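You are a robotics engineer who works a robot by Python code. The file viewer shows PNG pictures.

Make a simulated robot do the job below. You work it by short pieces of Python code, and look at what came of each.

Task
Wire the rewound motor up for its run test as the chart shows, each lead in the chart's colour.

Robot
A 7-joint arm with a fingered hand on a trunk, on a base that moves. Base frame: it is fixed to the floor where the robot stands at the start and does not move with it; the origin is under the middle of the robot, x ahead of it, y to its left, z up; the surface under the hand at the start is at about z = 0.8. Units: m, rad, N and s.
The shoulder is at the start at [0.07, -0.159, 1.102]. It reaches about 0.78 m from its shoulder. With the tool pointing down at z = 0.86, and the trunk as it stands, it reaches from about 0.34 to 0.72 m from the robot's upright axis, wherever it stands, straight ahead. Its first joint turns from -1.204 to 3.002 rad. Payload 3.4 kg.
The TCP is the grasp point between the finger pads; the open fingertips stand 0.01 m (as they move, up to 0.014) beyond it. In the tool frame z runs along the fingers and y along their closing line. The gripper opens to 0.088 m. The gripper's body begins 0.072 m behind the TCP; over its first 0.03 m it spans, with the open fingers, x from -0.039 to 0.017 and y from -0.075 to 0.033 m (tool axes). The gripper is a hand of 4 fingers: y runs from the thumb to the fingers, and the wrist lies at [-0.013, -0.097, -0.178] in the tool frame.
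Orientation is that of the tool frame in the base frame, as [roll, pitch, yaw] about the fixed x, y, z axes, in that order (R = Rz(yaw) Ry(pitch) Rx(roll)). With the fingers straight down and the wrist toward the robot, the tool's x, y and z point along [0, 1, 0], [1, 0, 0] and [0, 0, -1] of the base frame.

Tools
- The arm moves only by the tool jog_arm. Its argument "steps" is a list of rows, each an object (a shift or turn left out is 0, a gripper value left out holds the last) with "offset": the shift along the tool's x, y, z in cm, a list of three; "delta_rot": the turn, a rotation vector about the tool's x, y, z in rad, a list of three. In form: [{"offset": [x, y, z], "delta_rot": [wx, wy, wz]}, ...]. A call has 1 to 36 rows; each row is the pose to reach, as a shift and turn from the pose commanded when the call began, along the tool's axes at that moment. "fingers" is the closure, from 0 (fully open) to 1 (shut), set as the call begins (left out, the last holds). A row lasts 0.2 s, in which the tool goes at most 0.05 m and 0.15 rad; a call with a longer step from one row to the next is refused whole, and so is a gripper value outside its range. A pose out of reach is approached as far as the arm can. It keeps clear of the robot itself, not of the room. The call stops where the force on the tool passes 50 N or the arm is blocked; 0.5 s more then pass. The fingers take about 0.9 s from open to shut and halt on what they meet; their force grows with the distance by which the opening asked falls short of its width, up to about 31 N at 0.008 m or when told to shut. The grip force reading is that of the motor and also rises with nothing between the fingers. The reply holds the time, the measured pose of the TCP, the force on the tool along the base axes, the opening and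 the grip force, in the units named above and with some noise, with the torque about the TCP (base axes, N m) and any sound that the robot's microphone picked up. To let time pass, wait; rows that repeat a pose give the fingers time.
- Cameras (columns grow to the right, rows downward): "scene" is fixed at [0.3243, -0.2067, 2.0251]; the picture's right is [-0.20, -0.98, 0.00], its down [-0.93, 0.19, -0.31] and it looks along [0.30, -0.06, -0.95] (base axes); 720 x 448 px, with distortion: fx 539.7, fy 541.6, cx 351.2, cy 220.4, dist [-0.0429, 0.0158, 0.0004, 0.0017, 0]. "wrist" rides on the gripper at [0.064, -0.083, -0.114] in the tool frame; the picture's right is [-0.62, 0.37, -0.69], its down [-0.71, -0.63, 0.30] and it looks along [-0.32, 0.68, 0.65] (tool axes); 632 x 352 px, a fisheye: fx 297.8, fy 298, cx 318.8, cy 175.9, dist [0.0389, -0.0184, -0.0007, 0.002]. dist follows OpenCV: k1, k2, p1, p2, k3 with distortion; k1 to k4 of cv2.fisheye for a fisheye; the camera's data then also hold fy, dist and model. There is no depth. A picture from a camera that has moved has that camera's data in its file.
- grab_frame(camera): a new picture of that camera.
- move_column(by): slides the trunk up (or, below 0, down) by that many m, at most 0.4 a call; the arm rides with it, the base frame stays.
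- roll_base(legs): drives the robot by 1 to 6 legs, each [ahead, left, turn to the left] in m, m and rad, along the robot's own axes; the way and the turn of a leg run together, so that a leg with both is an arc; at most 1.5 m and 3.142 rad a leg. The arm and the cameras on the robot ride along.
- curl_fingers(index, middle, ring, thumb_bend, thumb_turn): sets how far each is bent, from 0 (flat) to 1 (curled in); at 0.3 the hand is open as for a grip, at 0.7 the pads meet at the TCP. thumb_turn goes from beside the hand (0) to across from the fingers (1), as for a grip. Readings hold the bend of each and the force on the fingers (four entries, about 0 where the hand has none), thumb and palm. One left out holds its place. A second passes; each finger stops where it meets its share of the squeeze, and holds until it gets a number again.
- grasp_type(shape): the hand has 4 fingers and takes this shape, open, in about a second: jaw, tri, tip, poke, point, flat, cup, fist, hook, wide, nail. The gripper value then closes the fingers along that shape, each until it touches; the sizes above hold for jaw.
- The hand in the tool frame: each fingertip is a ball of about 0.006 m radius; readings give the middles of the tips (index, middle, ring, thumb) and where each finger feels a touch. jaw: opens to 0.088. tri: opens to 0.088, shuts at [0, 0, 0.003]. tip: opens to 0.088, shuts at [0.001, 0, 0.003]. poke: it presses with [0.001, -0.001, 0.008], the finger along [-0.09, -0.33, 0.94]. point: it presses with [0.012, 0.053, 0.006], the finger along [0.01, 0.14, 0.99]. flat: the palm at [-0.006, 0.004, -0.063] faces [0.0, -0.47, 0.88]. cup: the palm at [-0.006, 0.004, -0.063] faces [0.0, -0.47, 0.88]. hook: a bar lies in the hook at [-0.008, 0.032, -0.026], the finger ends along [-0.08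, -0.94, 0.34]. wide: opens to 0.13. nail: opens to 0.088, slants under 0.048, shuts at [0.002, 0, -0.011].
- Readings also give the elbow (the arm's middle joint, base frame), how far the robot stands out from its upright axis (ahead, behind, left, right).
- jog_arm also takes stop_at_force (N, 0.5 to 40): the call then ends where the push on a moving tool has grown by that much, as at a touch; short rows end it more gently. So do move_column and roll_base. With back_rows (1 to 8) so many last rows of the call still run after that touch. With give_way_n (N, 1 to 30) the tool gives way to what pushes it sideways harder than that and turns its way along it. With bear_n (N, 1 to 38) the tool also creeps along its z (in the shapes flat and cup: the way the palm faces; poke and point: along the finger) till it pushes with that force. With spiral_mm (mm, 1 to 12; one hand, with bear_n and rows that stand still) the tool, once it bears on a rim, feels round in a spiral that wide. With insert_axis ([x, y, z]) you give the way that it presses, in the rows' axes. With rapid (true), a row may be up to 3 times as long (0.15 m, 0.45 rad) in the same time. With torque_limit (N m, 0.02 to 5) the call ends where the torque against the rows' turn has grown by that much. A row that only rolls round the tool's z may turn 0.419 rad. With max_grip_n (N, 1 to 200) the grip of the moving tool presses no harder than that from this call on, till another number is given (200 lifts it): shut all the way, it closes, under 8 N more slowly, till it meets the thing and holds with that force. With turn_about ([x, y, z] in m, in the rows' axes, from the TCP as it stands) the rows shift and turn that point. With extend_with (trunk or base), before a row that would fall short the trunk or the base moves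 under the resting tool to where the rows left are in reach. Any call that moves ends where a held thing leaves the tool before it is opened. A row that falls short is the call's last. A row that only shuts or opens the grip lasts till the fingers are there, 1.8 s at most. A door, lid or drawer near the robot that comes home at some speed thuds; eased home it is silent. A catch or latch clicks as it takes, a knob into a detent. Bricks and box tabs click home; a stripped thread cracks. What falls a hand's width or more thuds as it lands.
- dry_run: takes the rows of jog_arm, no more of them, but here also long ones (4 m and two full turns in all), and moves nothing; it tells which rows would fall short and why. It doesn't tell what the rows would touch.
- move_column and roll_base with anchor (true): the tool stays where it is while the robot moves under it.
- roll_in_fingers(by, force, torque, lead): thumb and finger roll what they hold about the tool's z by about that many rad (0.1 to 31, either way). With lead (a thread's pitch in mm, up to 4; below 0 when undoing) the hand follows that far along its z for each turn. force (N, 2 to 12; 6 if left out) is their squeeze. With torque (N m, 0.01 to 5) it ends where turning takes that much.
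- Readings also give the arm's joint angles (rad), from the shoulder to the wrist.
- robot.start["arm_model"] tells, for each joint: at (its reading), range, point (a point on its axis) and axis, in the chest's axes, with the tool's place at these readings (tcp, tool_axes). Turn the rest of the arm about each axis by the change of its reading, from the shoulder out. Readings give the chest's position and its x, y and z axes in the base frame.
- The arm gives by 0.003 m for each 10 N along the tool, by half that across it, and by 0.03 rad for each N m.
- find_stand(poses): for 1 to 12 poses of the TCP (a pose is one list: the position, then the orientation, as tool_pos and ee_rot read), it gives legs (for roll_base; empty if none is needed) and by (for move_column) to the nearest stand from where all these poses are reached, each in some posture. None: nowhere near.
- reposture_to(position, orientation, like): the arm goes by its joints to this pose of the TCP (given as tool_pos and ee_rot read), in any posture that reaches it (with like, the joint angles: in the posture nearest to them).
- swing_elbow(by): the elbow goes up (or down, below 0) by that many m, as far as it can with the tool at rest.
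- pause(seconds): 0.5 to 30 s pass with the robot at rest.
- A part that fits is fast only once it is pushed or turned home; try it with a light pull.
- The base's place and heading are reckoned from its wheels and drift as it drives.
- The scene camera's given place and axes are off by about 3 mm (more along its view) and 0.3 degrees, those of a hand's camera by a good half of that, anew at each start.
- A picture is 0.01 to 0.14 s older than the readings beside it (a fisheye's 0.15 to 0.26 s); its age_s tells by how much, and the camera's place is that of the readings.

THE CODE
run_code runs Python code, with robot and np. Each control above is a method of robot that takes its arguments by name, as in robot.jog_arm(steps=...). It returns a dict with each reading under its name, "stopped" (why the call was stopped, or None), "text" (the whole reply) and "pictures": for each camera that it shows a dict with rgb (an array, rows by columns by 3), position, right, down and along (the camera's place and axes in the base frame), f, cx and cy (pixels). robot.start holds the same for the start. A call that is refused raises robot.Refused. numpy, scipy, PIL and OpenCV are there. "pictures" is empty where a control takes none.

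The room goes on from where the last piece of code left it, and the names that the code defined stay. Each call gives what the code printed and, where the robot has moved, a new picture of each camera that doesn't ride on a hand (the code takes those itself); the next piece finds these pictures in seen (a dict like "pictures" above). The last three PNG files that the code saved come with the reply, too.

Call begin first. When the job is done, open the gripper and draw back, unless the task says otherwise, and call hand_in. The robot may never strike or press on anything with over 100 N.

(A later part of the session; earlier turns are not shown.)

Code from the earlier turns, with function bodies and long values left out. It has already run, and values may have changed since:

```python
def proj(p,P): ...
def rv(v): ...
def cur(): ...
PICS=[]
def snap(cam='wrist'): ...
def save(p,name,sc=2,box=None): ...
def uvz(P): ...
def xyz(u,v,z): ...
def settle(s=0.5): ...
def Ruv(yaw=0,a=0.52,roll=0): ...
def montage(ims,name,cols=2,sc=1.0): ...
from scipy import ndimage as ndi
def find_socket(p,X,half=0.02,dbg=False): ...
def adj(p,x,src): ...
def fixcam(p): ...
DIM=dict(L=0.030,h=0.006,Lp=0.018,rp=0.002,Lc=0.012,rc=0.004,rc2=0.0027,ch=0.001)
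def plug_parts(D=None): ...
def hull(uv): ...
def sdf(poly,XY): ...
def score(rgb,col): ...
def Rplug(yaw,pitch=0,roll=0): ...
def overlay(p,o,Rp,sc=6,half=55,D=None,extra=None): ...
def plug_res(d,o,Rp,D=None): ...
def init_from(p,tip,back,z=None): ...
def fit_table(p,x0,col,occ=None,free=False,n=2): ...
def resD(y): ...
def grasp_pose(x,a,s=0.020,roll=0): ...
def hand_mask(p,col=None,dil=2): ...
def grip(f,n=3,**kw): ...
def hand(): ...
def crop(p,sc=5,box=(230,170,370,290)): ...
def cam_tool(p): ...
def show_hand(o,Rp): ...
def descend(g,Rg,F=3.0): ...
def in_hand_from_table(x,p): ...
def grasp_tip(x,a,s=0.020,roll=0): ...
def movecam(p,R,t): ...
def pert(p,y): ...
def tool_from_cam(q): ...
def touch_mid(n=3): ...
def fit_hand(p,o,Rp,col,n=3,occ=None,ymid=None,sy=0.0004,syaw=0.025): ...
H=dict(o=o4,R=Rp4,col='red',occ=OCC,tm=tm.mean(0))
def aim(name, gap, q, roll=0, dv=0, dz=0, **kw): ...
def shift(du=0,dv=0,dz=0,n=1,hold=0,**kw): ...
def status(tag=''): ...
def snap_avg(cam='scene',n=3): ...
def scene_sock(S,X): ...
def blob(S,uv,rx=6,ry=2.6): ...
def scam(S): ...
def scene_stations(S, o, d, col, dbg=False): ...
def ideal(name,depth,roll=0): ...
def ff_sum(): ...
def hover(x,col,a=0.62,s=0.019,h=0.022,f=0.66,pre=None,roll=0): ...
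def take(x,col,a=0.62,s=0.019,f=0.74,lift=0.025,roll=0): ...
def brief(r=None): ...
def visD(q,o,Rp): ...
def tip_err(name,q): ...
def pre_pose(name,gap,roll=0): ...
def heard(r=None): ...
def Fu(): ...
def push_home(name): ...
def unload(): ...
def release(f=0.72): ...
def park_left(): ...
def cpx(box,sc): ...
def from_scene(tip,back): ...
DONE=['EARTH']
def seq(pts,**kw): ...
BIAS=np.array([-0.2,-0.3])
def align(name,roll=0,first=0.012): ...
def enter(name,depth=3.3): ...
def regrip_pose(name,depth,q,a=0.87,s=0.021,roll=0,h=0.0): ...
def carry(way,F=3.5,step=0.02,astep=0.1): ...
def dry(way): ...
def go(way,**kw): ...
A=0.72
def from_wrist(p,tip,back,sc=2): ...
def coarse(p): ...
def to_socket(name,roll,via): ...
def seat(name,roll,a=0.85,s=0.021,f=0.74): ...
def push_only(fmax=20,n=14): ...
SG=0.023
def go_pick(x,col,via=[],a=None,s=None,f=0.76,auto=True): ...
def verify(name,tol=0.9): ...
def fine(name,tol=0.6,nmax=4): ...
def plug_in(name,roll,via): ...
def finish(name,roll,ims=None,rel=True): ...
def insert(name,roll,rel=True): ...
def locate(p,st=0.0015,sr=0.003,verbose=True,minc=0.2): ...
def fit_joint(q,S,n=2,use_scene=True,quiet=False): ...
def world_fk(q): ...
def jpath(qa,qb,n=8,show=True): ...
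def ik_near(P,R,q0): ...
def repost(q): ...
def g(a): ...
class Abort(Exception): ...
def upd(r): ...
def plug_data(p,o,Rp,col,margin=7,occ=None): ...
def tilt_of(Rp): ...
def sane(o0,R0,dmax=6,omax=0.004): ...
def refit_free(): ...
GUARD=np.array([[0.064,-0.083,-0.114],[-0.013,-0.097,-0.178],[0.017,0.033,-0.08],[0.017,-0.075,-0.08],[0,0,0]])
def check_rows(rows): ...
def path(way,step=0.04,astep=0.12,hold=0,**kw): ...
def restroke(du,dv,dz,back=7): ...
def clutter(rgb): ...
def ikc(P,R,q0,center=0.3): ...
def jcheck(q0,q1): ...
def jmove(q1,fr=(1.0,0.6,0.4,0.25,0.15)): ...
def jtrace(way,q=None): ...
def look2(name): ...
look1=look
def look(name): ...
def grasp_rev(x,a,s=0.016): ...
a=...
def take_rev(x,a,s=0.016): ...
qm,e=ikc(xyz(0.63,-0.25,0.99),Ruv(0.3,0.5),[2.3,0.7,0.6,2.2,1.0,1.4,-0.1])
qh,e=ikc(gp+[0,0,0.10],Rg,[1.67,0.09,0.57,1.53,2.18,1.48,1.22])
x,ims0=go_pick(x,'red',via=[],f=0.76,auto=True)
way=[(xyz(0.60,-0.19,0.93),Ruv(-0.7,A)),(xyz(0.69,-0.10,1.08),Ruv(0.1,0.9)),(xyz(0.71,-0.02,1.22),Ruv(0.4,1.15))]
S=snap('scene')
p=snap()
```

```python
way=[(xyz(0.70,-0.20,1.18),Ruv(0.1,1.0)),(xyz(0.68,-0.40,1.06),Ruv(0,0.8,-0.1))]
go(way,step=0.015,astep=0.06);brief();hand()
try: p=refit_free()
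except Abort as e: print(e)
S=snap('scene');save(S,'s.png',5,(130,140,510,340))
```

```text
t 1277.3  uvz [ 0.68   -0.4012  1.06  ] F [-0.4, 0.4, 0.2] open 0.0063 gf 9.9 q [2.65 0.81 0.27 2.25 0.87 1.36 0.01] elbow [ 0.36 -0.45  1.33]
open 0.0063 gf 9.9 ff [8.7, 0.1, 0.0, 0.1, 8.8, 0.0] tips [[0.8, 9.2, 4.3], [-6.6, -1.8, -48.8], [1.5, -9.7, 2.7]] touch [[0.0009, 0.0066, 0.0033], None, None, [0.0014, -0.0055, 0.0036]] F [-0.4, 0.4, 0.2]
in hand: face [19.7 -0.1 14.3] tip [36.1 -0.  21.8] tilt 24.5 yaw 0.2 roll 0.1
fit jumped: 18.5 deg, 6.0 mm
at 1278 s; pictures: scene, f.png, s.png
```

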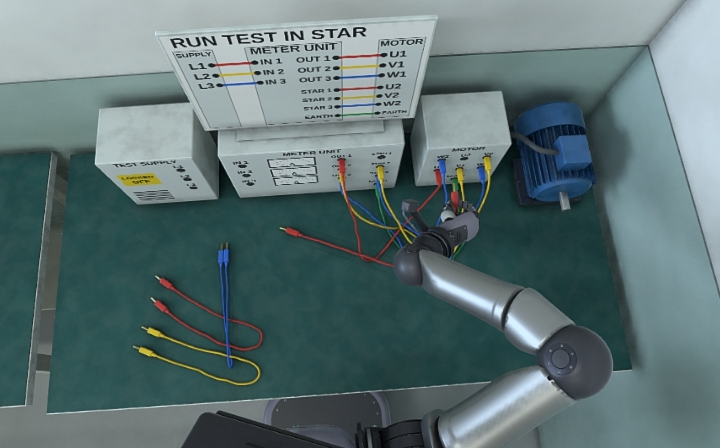

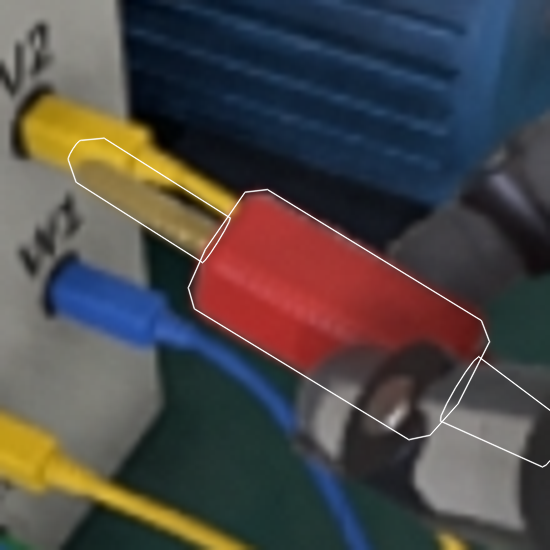

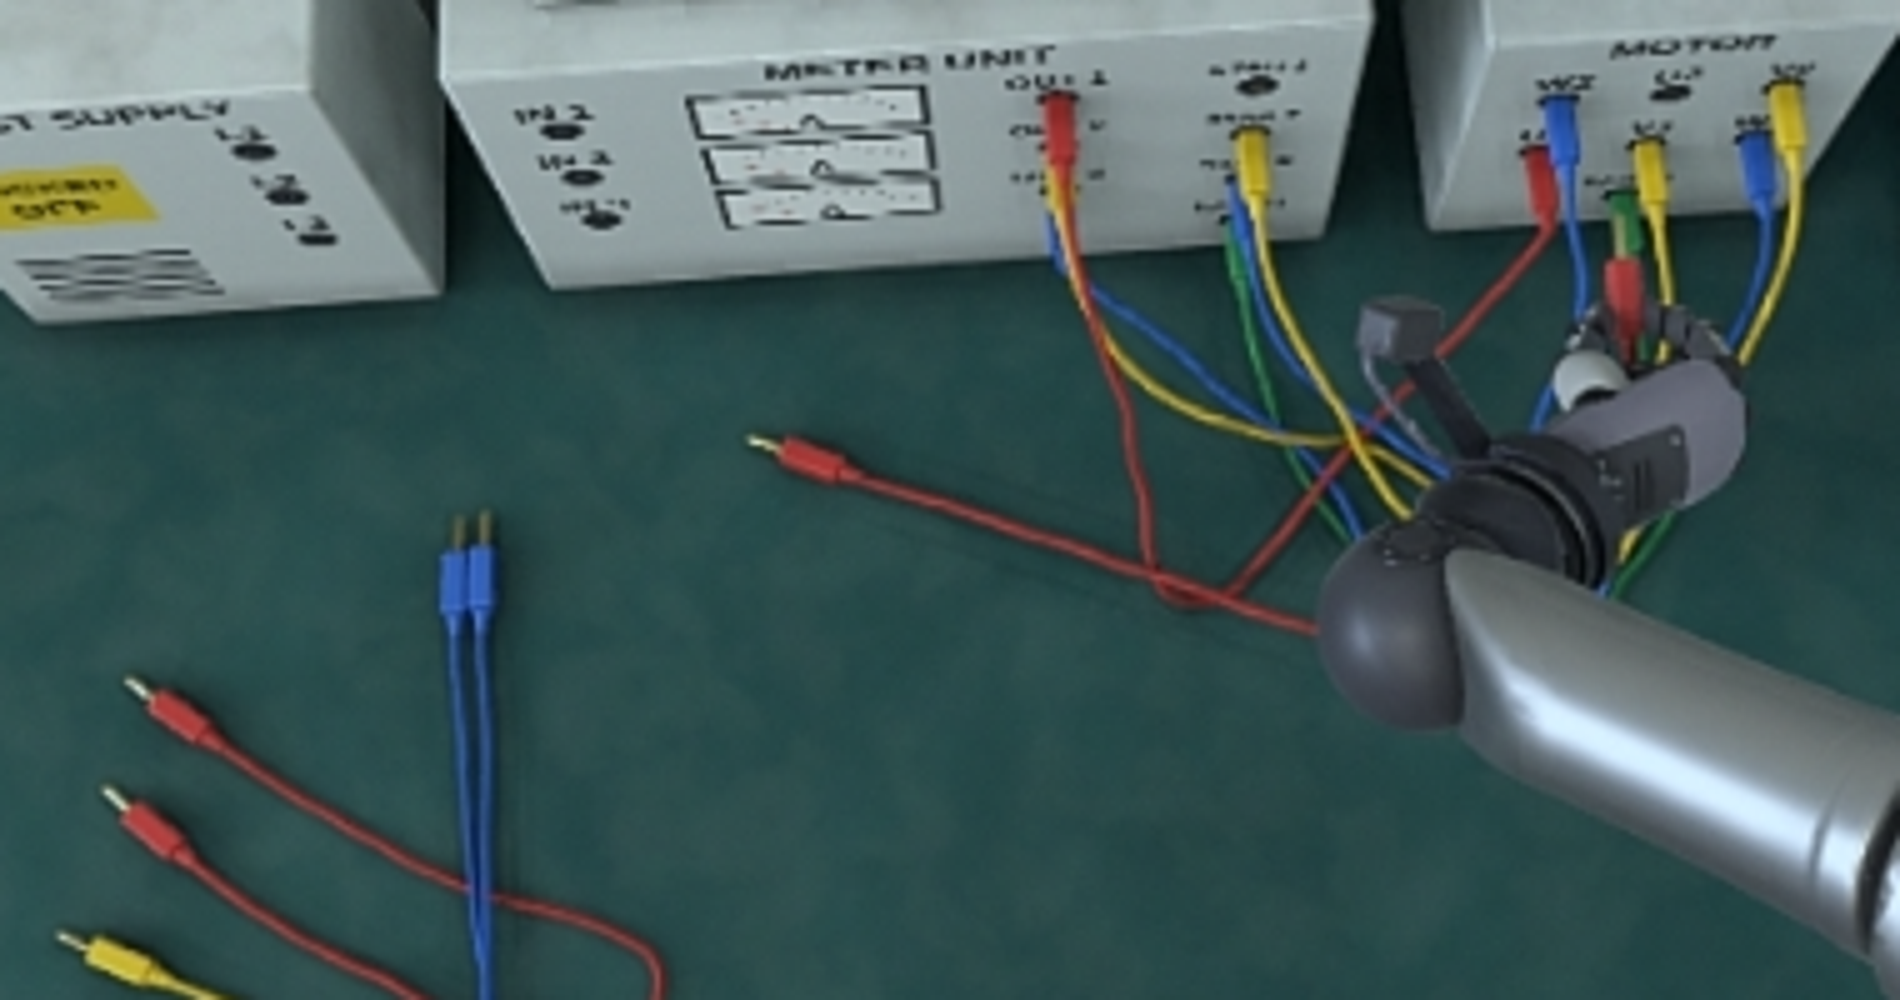

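```python
go([(xyz(0.72,-0.46,0.96),Ruv(0,0.55,-0.15))],step=0.015,astep=0.06);settle();brief()
dp=np.radians(12);Rr=rv([0,dp,0]);H['o']=H['tm']+Rr@(H['o']-H['tm']);H['R']=Rr@H['R'];show_hand(H['o'],H['R'])
try: p=refit_free()
except Abort as e: print(e)
save(PICS[-1],'w.png',2)
```

```text
t 1280.9  uvz [ 0.7206 -0.4588  0.9593] F [0.9, 0.6, -0.3] open 0.0061 gf 9.0 q [ 2.29  0.74  0.28  1.87  0.92  1.17 -0.16] elbow [ 0.42 -0.44  1.29]
in hand: face [19.6 -0.4 15.9] tip [35.  -0.6 25.2] tilt 31.0 yaw -0.5 roll 0.1
in hand: face [18.3  1.3 16.8] tip [33.5  2.4 26.4] tilt 32.5 yaw 3.6 roll 0.2
at 1281 s; pictures: scene, f.png, w.png
```

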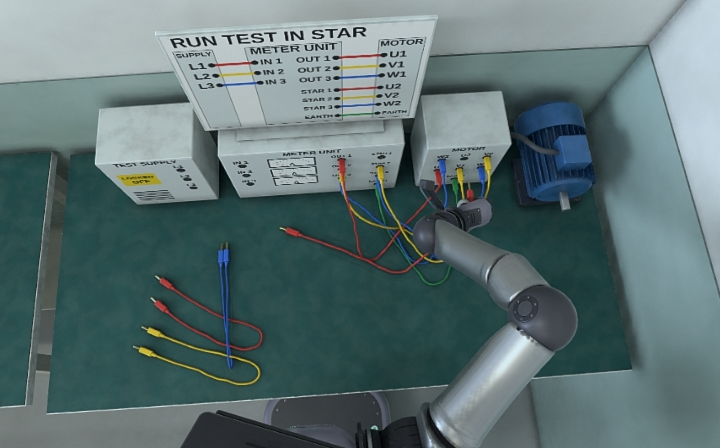

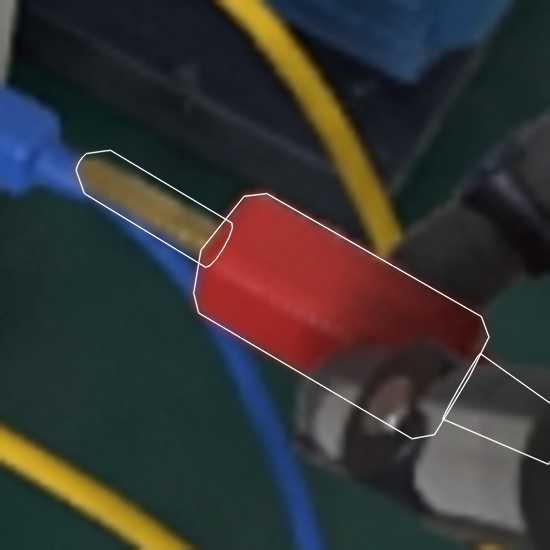

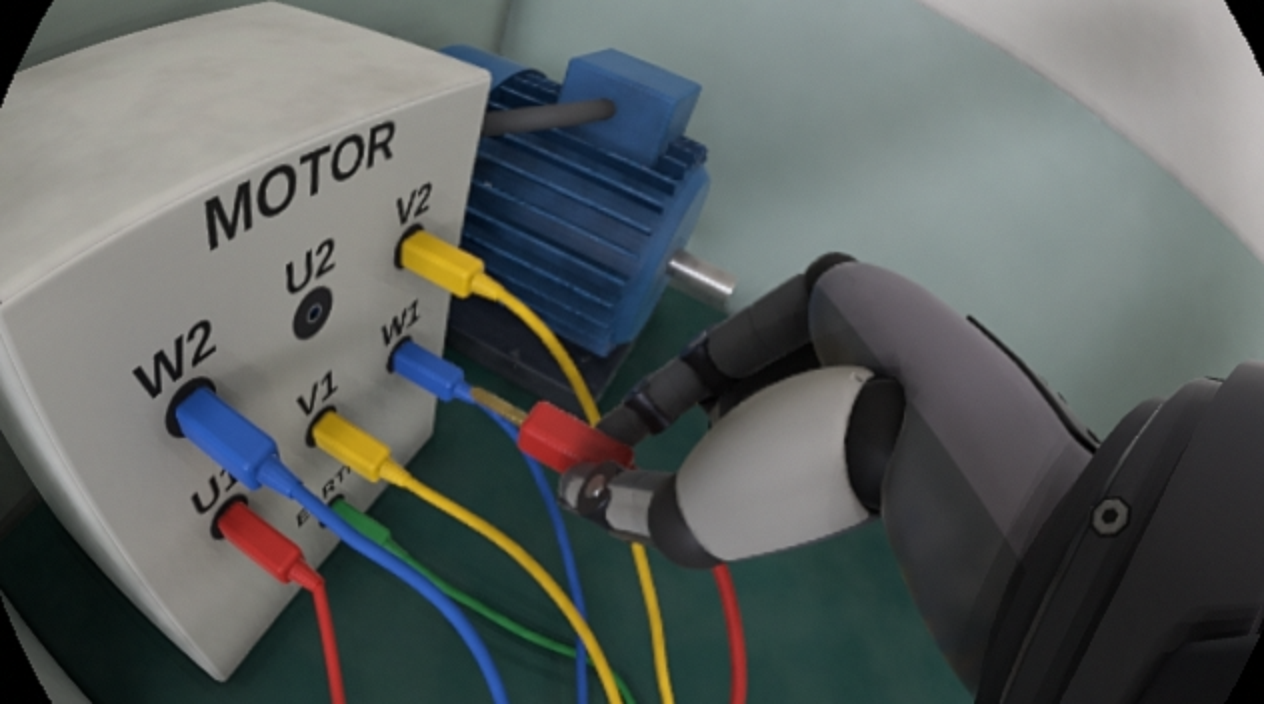

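```python
TMIN=25
def clutter(rgb):
    f=rgb.astype(float);R,G,B=f[...,0],f[...,1],f[...,2]
    yel=(R>70)&(B<0.33*R)&(G>0.6*R); red=(R>60)&(G<0.55*R); blu=(B>80)&(B>1.5*G)&(B>2*R)
    o=lambda m:ndi.binary_opening(m,np.ones((2,2)))
    return ndi.binary_dilation(o(yel)|o(red),iterations=2)|ndi.binary_dilation(o(blu),iterations=1)
def sane(o0,R0,dmax=6,omax=0.004):
    da=np.degrees(np.arccos(np.clip(R0[:,0]@H['R'][:,0],-1,1))); do=np.linalg.norm(H['o']-o0)
    if da>dmax or do>omax or not TMIN<tilt_of(H['R'])<56:
        H['bad']=(H['o'],H['R']); H['o'],H['R']=o0,R0
        raise Abort('fit jumped: %.1f deg, %.1f mm'%(da,do*1000))
refit_free()
ims=to_socket('U2',-0.15,[]);montage(ims,'a.png');brief()
```

```text
in hand: face [18.8  0.2 16. ] tip [34.2  0.5 25.3] tilt 31.1 yaw 0.9 roll -0.1
 TCP [ 729.  -461.   964.5] F [-0.3 -0.8 -1.3] ff 8.5 8.8 tips [[0.8, 9.2, 4.3], [1.5, -9.7, 2.7]]  
in hand: face [18.8  0.  16. ] tip [34.1  0.2 25.5] tilt 31.8 yaw 0.5 roll -0.2
t 1285.0  uvz [ 0.7501 -0.4585  0.9535] F [0.2, 0.7, -1.1] open 0.0061 gf 8.6 q [ 2.19  0.67  0.33  1.72  0.97  1.12 -0.21] elbow [ 0.44 -0.42  1.28]
locate ['U2'] dt [-0.2 -0.2  0.1] dr [-0.1  0.1 -0.1] rms px 0.0
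  scene [(119, -6.53), (95, -0.08)] used 1 in hand: face [19.9 -0.1 14. ] tip [36.6 -0.1 20.8] tilt 22.1 yaw -0.0 roll 0.3
fit jumped: 9.6 deg, 2.3 mm
Traceback (most recent call last):
  File "code48", line 18, in align
    q,im=look(name)
         ~~~~^^^^^^
  File "code142", line 4, in look
    try: return look1(name)
                ~~~~~^^^^^^
  File "code109", line 51, in look
    sane(o0,R0)
    ~~~~^^^^^^^
  File "code154", line 12, in sane
    raise Abort('fit jumped: %.1f deg, %.1f mm'%(da,do*1000))
Abort: fit jumped: 9.6 deg, 2.3 mm
at 1285 s; pictures: scene, f.png
```

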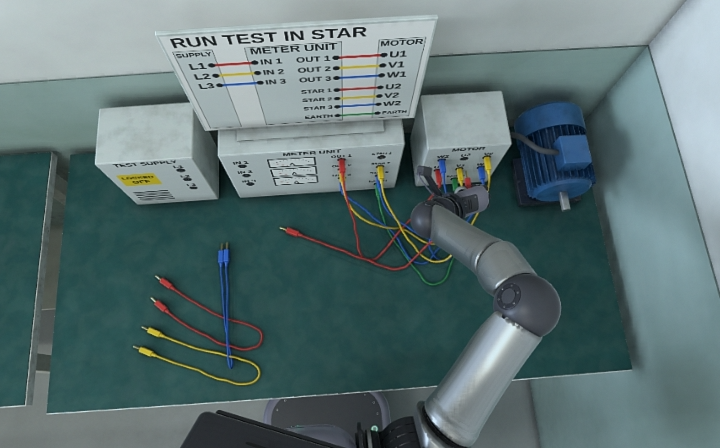

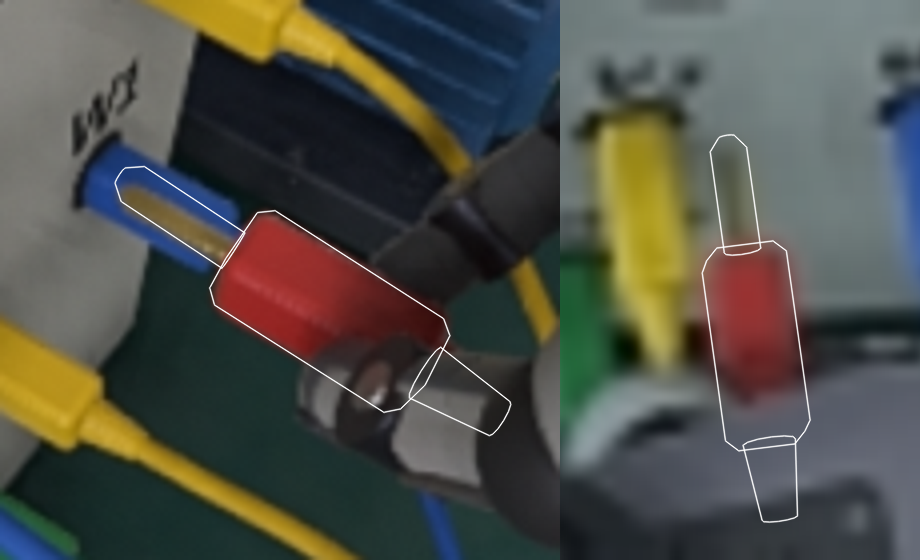

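```python
def clutter(rgb):
    f=rgb.astype(float);R,G,B=f[...,0],f[...,1],f[...,2]
    yel=(R>70)&(B<0.33*R)&(G>0.6*R); red=(R>60)&(G<0.55*R)
    o=lambda m:ndi.binary_opening(m,np.ones((2,2)))
    return ndi.binary_dilation(o(yel)|o(red),iterations=2)
def plug_data(p,o,Rp,col,margin=7,occ=None):
    body,cone,pin=[hull(proj(p,o+part@Rp.T)) for part in plug_parts()]
    al=np.vstack([body,cone,pin]); x0,y0=np.maximum(np.floor(al.min(0)-margin).astype(int),0); x1,y1=np.minimum(np.ceil(al.max(0)+margin).astype(int),[p['rgb'].shape[1]-1,p['rgb'].shape[0]-1])
    yy,xx=np.mgrid[y0:y1+1,x0:x1+1]; XY=np.c_[xx.ravel(),yy.ravel()].astype(float)
    db,dc,dp=sdf(body,XY),sdf(cone,XY),sdf(pin,XY)
    keep=np.minimum(np.minimum(db,dc),dp)<margin
    cab=hull(proj(p,o+np.array([(x,y,z) for x in(-DIM['L']-0.008,-DIM['L']-0.04) for y in(-.005,.005) for z in(-.005,.005)])@Rp.T))
    keep&=(sdf(cab,XY)>0)|(db<0)
    if occ is not None: keep&=~occ[yy.ravel(),xx.ravel()]
    XY=XY[keep];db,dc,dp=db[keep],dc[keep],dp[keep]; iy,ix=XY[:,1].astype(int),XY[:,0].astype(int); px=p['rgb'][iy,ix]
    s=score(px,col); out=np.minimum(np.minimum(db,dc),dp)>2
    lo=np.median(s[out]); hi=np.percentile(s[db<0],40); s=np.clip((s-lo)/(hi-lo),0,1)
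    Bs=score(p['rgb'],'brass'); b=Bs[iy,ix]; near=(dp<margin)&(db>1.5)&~clutter(p['rgb'])[iy,ix]
    if near.sum()>10 and ((dp<0)&near).sum()>3 and (near&(dp>1.5)).sum()>3:
        bg=b[near&(dp>1.5)]; nb=bg[bg>-45]; lo=np.full(len(b),np.median(nb) if len(nb)>10 else -15.)
        if col!='blue':
            loc=ndi.minimum_filter(Bs,3)[iy,ix]; lo=np.where(loc<-45,loc,lo)
        hi=np.percentile(b[near],85); hi=max(hi,np.percentile(b[near&(dp<0)],40)); b=np.clip((b-lo)/np.maximum(hi-lo,10),0,1)
    else: near[:]=False
    mb=(db<margin)|(dc<margin)
    if col in('yellow','red'): mb&=(dp>1.5)|(db<0)
    return dict(p=p,XY=XY,s=s,b=b,near=near,mb=mb)
ws=[p for p in PICS[-14:] if p['model']=='fisheye'];ims=[]
for p in ws[-6:]:
    o,Rp,e=fit_hand(cam_tool(p),H['o'],H['R'],'red',n=4,occ=H['occ'],ymid=H['tm']);show_hand(o,Rp);ims.append(overlay(cam_tool(p),o,Rp,sc=5))
montage(ims,'m.png',cols=3)
```

```text
in hand: face [18.5  0.9 16.5] tip [33.9  1.5 25.8] tilt 30.9 yaw 1.9 roll 0.1
in hand: face [18.5  0.9 16.5] tip [34.   1.5 25.8] tilt 30.9 yaw 1.9 roll 0.1
in hand: face [18.6  0.8 16.5] tip [34.   1.4 25.8] tilt 31.0 yaw 1.7 roll 0.2
in hand: face [18.5  0.8 16.6] tip [34.   1.4 25.8] tilt 31.0 yaw 1.7 roll 0.1
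in hand: face [18.6  0.7 16.4] tip [34.1  1.2 25.6] tilt 30.6 yaw 1.5 roll 0.3
in hand: face [18.6  0.8 16.5] tip [34.1  1.2 25.6] tilt 30.6 yaw 1.5 roll 0.3
at 1285 s; pictures: m.png
```

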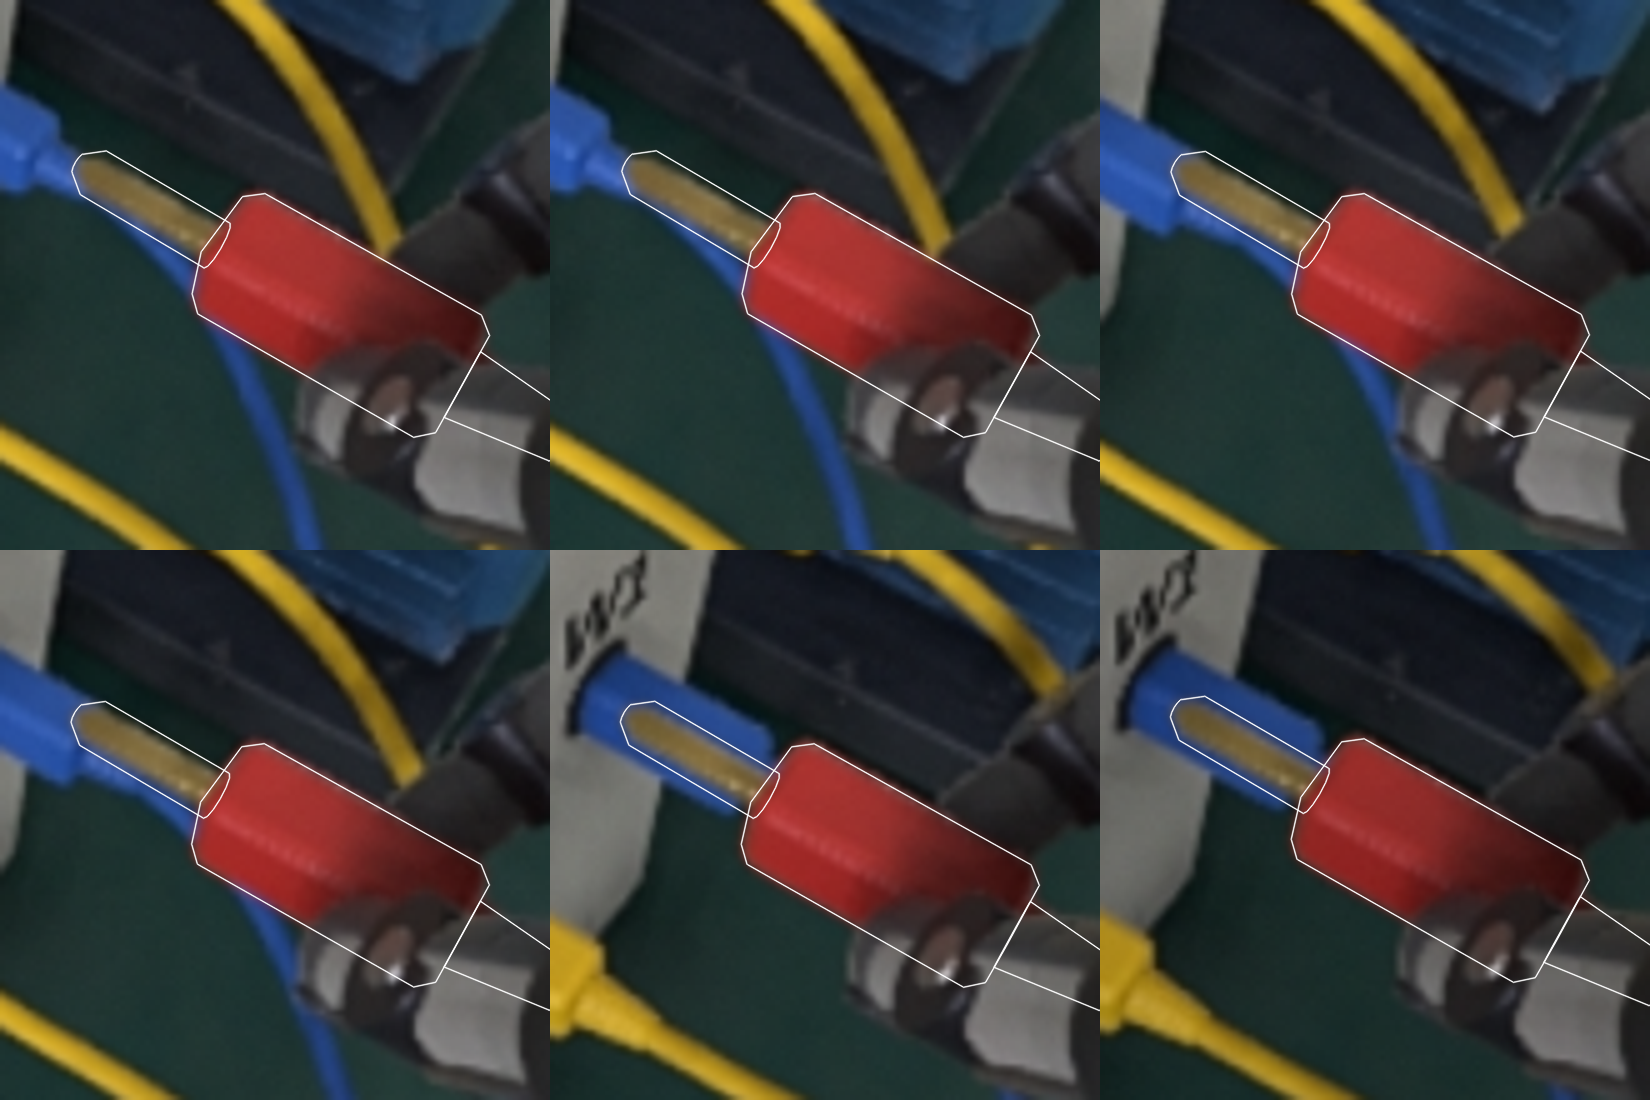

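```python
ims=align('U2',-0.15);montage(ims,'a.png');brief()
```

```text
locate ['U2'] dt [-0.2 -0.2  0. ] dr [-0.1  0.1 -0.1] rms px 0.0
  scene [(114, -6.64), (96, -0.14)] used 1 in hand: face [18.8  0.4 15.9] tip [34.4  0.7 24.9] tilt 29.9 yaw 1.1 roll 0.3
  tip rel U2 (u,v,z) mm [-28.7  -0.4   0.3] yaw,pitch deg [-0.6  1.6]
locate ['U2'] dt [-0.5 -0.7  0.4] dr [-0.5  0.2 -0.3] rms px 0.0
  scene [(15, -0.22), (92, -0.28)] used 1 in hand: face [19.   0.2 15.4] tip [34.8  0.4 23.9] tilt 28.4 yaw 0.7 roll 0.3
  tip rel U2 (u,v,z) mm [-12.6   0.2   0.5] yaw,pitch deg [0.5 1.9]
locate ['U2'] dt [-0.2 -0.2  0.1] dr [-0.1  0.1 -0.1] rms px 0.0
  scene [(17, -0.28), (88, -0.38)] used 1 in hand: face [19.2  0.  15. ] tip [35.2  0.2 23.3] tilt 27.5 yaw 0.6 roll 0.3
  tip rel U2 (u,v,z) mm [-10.1   0.9   0.9] yaw,pitch deg [0.3 0.7]
locate ['U2'] dt [ 0.4 -0.6  0.6] dr [-0.5 -0.3  0.1] rms px 0.0
  scene [(19, 0.06), (88, -0.12)] used 2 in hand: face [19.8 -0.2 14.2] tip [36.1 -0.  21.8] tilt 25.2 yaw 0.4 roll 0.2
  tip rel U2 (u,v,z) mm [-2.7  0.7  2.6] yaw,pitch deg [0.9 2.9]
locate ['U2'] dt [0. 0. 0.] dr [-0. -0.  0.] rms px 0.0
  scene [(21, 0.02), (86, -0.12)] used 2 in hand: face [19.9 -0.1 13.7] tip [36.3  0.1 21.1] tilt 24.3 yaw 0.7 roll 0.4
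fit jumped: 0.9 deg, 0.5 mm
Traceback (most recent call last):
  File "code80", line 6, in fine
    q,im=look(name); e=H['err']; lat=e[1:]-BIAS
         ~~~~^^^^^^
  File "code142", line 4, in look
    try: return look1(name)
                ~~~~~^^^^^^
  File "code109", line 51, in look
    sane(o0,R0)
    ~~~~^^^^^^^
  File "code154", line 12, in sane
    raise Abort('fit jumped: %.1f deg, %.1f mm'%(da,do*1000))
Abort: fit jumped: 0.9 deg, 0.5 mm
at 1293 s; pictures: scene, f.png
```

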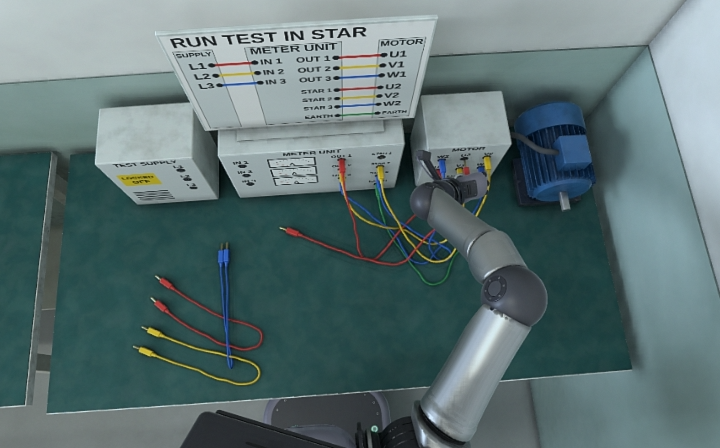

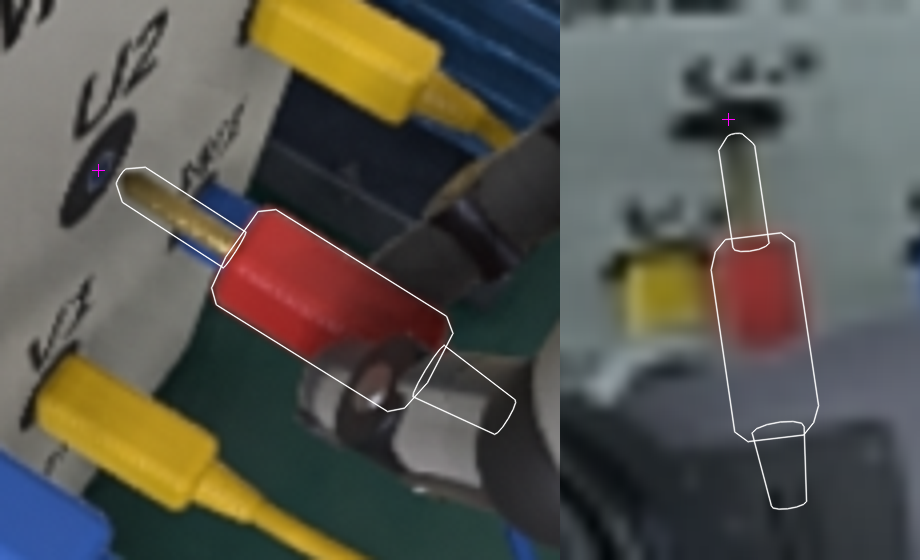

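```python
TMIN=17
H['o'],H['R']=H['bad'];H['err']=tip_err('U2',H['q'])
print(np.round(uvz(cur()[0]+GUARD@cur()[1].T),3).tolist())
for i in range(3):
    e=H['err'];lat=e[1:]-BIAS
    restroke(-e[0]-3,-0.8*lat[0],-0.8*lat[1]-0.4,back=4);q,im=look1('U2')
    lat=H['err'][1:]-BIAS
    if np.linalg.norm(lat+[0,0.3])<0.9:
        ok,im1=enter('U2');save(im1,'a.png',1.5);break
else: save(im,'a.png',1.5)
```

```text
tip rel U2 (u,v,z) mm [-3.5 -0.2  1.2] yaw,pitch deg [0.7 3.8]
[[0.777, -0.36, 1.071], [0.679, -0.345, 1.089], [0.753, -0.483, 1.036], [0.752, -0.376, 1.021], [0.776, -0.462, 0.954]]
locate ['U2'] dt [ 0.1  0.6 -0.5] dr [ 0.5 -0.   0.1] rms px 0.0
  scene [(19, 0.06), (87, -0.13)] used 2 in hand: face [20.4 -0.2 13. ] tip [37.1 -0.1 19.8] tilt 21.9 yaw 0.2 roll 0.3
  tip rel U2 (u,v,z) mm [-2.4  0.8  2.3] yaw,pitch deg [1.6 6.1]
locate ['U2'] dt [0.7 0.2 0. ] dr [ 0.1 -0.3  0.3] rms px 0.0
  scene [(21, 0.04), (84, -0.1)] used 2 in hand: face [20.8 -0.3 12.2] tip [37.8 -0.4 18.1] tilt 19.3 yaw -0.2 roll 0.3
  tip rel U2 (u,v,z) mm [-2.7 -0.4 -0.1] yaw,pitch deg [2.3 8.7]
enter TCP [ 782.  -462.1  949.7] F [-0.2  0.2 -0.2] ff 7.9 8.5 tips [[0.7, 10.4, 3.9], [1.2, -10.1, 2.2]]  
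locate ['U2'] dt [-0.2  0.5 -0.5] dr [ 0.5  0.2 -0. ] rms px 0.0
  scene [(18, 0.04), (93, -0.06)] used 2 in hand: face [21.2 -0.1 11.6] tip [38.4  0.  17.2] tilt 18.0 yaw 0.4 roll 0.2
  tip rel U2 (u,v,z) mm [2.6 0.1 1.1] yaw,pitch deg [ 1.9 10. ]
IN
at 1299 s; pictures: scene, a.png
```

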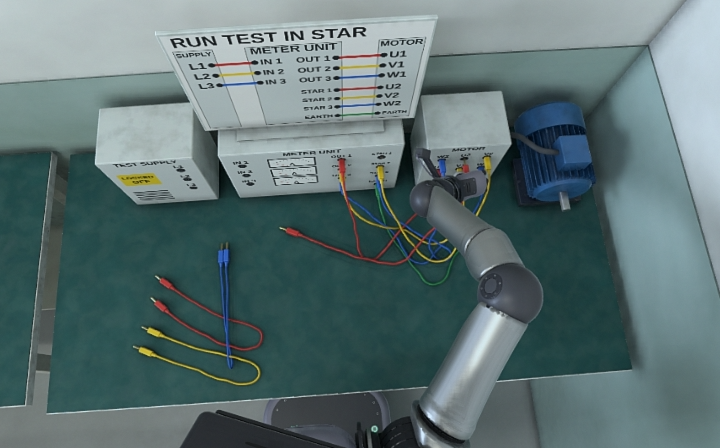

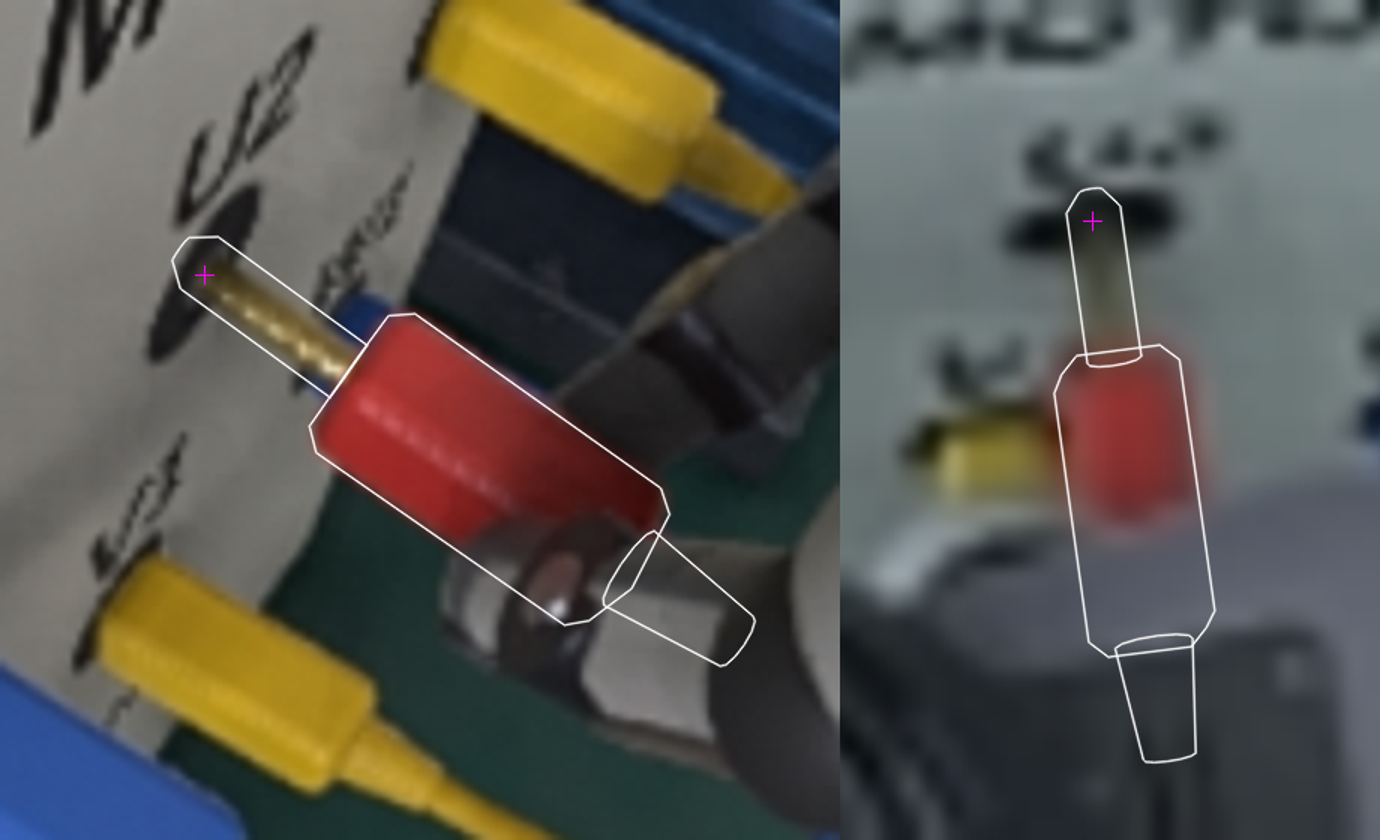

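```python
TMIN=12
shift(0.0015,0.0006,0.003,n=2,hold=1);status();q,im=look1('U2')
a=H['ang'];shift(0.001,0.02*a[0],min(0.03*a[1],0.003),n=2,hold=1);status();q,im=look1('U2')
save(im,'a.png',1.5)
```

```text
TCP [ 783.9 -461.2  952. ] F [-1.2 -0.3 -0.5] ff 7.9 8.5 tips [[0.7, 10.4, 3.9], [1.2, -10.1, 2.2]]  
no sockets
  scene [(16, 0.02), (93, -0.04)] used 2 in hand: face [19.9  0.1 13.9] tip [36.4  0.4 21.2] tilt 24.1 yaw 0.7 roll 0.3
Traceback (most recent call last):
  File "code158", line 3, in <module>
    shift(0.0015,0.0006,0.003,n=2,hold=1);status();q,im=look1('U2')
                                                        ~~~~~^^^^^^
  File "code109", line 51, in look
    sane(o0,R0)
    ~~~~^^^^^^^
  File "code154", line 12, in sane
    raise Abort('fit jumped: %.1f deg, %.1f mm'%(da,do*1000))
Abort: fit jumped: 6.1 deg, 2.6 mm
at 1301 s; pictures: scene, f.png
```

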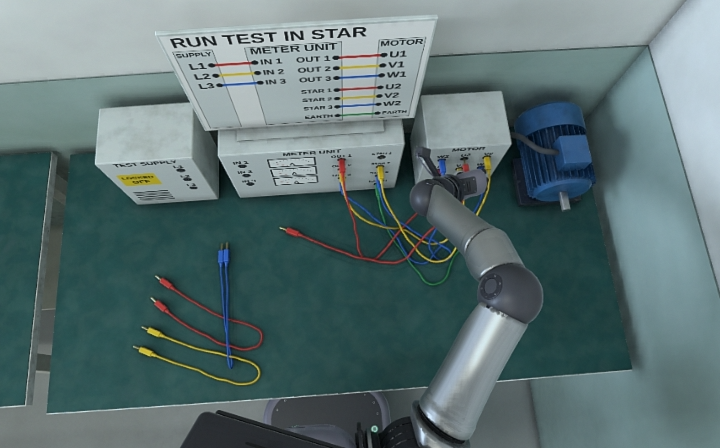

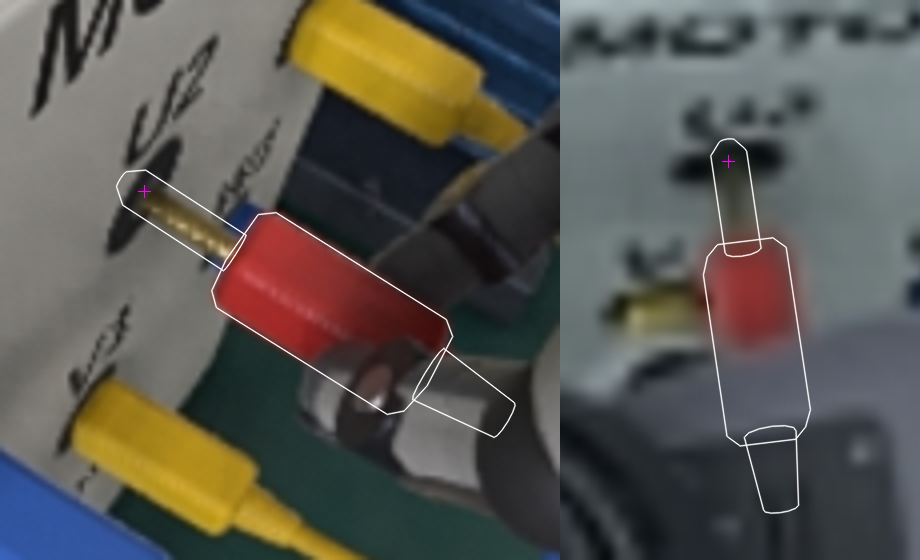

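```python
H['o'],H['R']=H['bad'];H['err']=tip_err('U2',H['q']);TMIN=25
print(finish('U2',-0.15,[H['im']]),DONE);brief()
```

```text
tip rel U2 (u,v,z) mm [ 3.6 -0.4 -1. ] yaw,pitch deg [0.8 4. ]
mid TCP [ 791.1 -460.5  955.8] F [-3.   0.5 -0.3] ff 18.4 19.1 tips [[0.7, 9.4, 3.2], [0.7, -8.7, 1.8]]  
at catch TCP [ 794.3 -460.1  954.3] F [-6.4  0.7 -0.8] ff 19.3 19.7 tips [[0.7, 9.4, 3.2], [-0.6, -8.8, 2.2]]  
unloaded TCP [ 791.7 -459.6  954.5] F [ 0.1  1.2 -0.6] ff 7.7 8.8 tips [[1.0, 7.7, 2.9], [2.1, -11.5, 2.3]]  
no sockets
locate ['U2'] dt [-0.1 -0.3  0.2] dr [-0.2  0.  -0.1] rms px 0.0
regrip off [-0.7 -0.3  0.4]
open 0.0027 gf 21.9 ff [21.2, 0.0, 0.1, 0.0, 20.5, 0.0] tips [[0.8, 7.1, 4.4], [-6.6, -1.7, -48.8], [-0.2, -11.7, 1.8]] touch [[0.0006, 0.0043, 0.0037], None, None, [-0.0003, -0.0082, 0.0035]] F [0.45, -0.43, -0.02]
  push 0 [-2.6 -0.1 -0.2] 791.9  [ 0.02  0.01 -0.04] [0.8, -0.2]
  push 1 [-4.4 -0.5 -0.3] 792.5  [ 0.   -0.01 -0.02] [0.8, -0.8]
  push 2 [-6.2 -0.6  0.2] 793.3  [-0.02  0.01 -0.06] [0.8, -0.8]
  push 3 [-9.1 -0.1  0.4] 794.3  [ 0.   -0.02  0.  ] [0.8, -0.8]
  push 4 [-9.6 -0.1 -0.1] 794.8  [0.   0.04 0.02] [0.8, -0.8]
  push 5 [-9.1 -0.   0. ] 798.6 heard: snap [ 0.04  0.   -0.02] [0.8, -0.8]
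  push 6 [-10.4  -0.5  -0. ] 798.3  [-0.05  0.01 -0.03] [0.8, -0.8]
  push 7 [-12.4  -0.7  -0.1] 798.5  [ 0.    0.03 -0.05] [0.8, -0.8]
unloaded TCP [ 797.4 -461.7  951.2] F [ 1.6 -0.3  0. ] ff 20.6 20.5 tips [[0.8, 7.1, 4.4], [1.4, -11.0, 2.7]]  
True ['EARTH', 'MEARTH', 'W1', 'OUT3', 'OUT2', 'V1', 'U1', 'OUT1', 'W2', 'STAR3', 'STAR2', 'V2', 'U2']
t 1328.2  uvz [ 0.7453 -0.4595  1.0122] F [0.1, 0.0, -0.6] open 0.0231 gf 0.1 q [2.37 0.79 0.26 1.93 0.66 1.19 0.07] elbow [ 0.41 -0.46  1.3 ]
at 1328 s; pictures: scene, m.png
```

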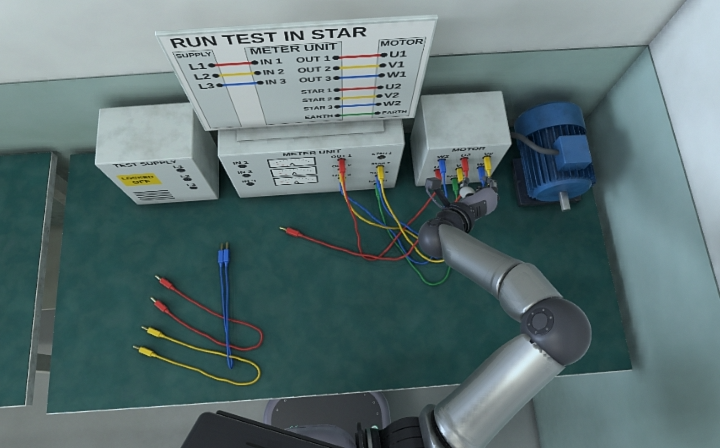

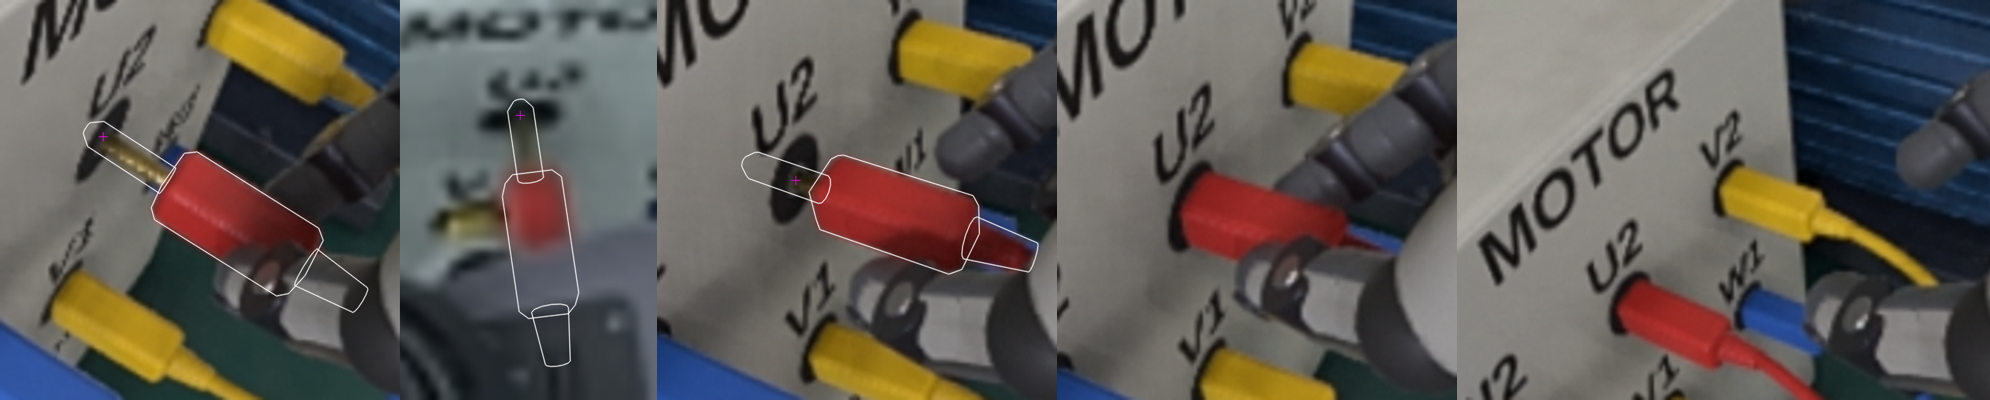

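```python
x=from_scene((280,228),(298,234))
gp,Rg=grasp_tip(x,A,SG);print(np.round(uvz(gp+GUARD@Rg.T),3).tolist())
via=[(xyz(0.69,-0.44,1.07),Ruv(0,0.65)),(xyz(0.70,-0.15,1.07),Ruv(0.6,0.65)),(gp+[0,0,0.17],Rg)]
print(jtrace(via+[(gp,Rg)]))
x,ims0=go_pick(x,'red',via=via,f=0.76,auto=True);brief()
if ims0: montage(ims0,'m.png')
```

```text
plug face uvz [ 0.729 -0.054  0.806] yaw rel 67
[[0.632, -0.07, 0.937], [0.58, -0.157, 0.935], [0.734, -0.127, 0.881], [0.635, -0.085, 0.881], [0.719, -0.077, 0.809]]
(array([1.6 , 0.36, 0.71, 1.7 , 0.04, 0.78, 0.01]), np.float64(0.0))
hover fit shift mm [2.  0.6] deg -2.2 rms 0.094 pose err [-1.8 -2.4 -1.6]
t 1333.9  uvz [ 0.7179 -0.0801  0.8298] F [0.8, 0.1, 0.0] open 0.028 gf 0.0 q [ 1.67  0.37  0.7   1.76  0.09  0.79 -0.01] elbow [ 0.51 -0.34  1.18]
down 2 TCP-g [ 1.8 -0.5  0.6] ff [0.2, 0.0, 0.0, 0.0, 1.3, 0.0]
in hand: face [16.6 -0.  20.2] tip [30.1 -0.  32.1] tilt 41.3 yaw -0.0 roll 0.4
open 0.0074 gf 9.2 ff [9.2, 0.0, 0.0, 0.0, 8.9, 0.0] tips [[0.5, 8.2, 4.0], [-7.8, -2.7, -47.9], [0.4, -12.6, 2.3]] touch [[0.0008, 0.0047, 0.0039], None, None, [0.0015, -0.0079, 0.0013]] F [-0.39, 0.11, 1.64]
open 0.0081 gf 9.3 ff [8.3, 0.0, 0.0, 0.0, 8.4, 0.0] tips [[0.9, 8.2, 2.8], [-6.8, -1.9, -48.8], [0.4, -12.6, 2.3]] touch [[0.0004, 0.0042, 0.0033], None, None, [0.0013, -0.0078, 0.0019]] F [0.2, -0.43, 0.31]
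in hand: face [16.7 -1.2 19.9] tip [30.  -0.8 32.1] tilt 42.5 yaw 1.0 roll 0.0
t 1342.4  uvz [ 0.7226 -0.0766  0.8332] F [-0.9, -0.2, -0.7] open 0.0081 gf 9.3 q [1.67 0.35 0.7  1.76 0.12 0.83 0.  ] elbow [ 0.52 -0.33  1.18]
at 1342 s; pictures: scene, m.png
```

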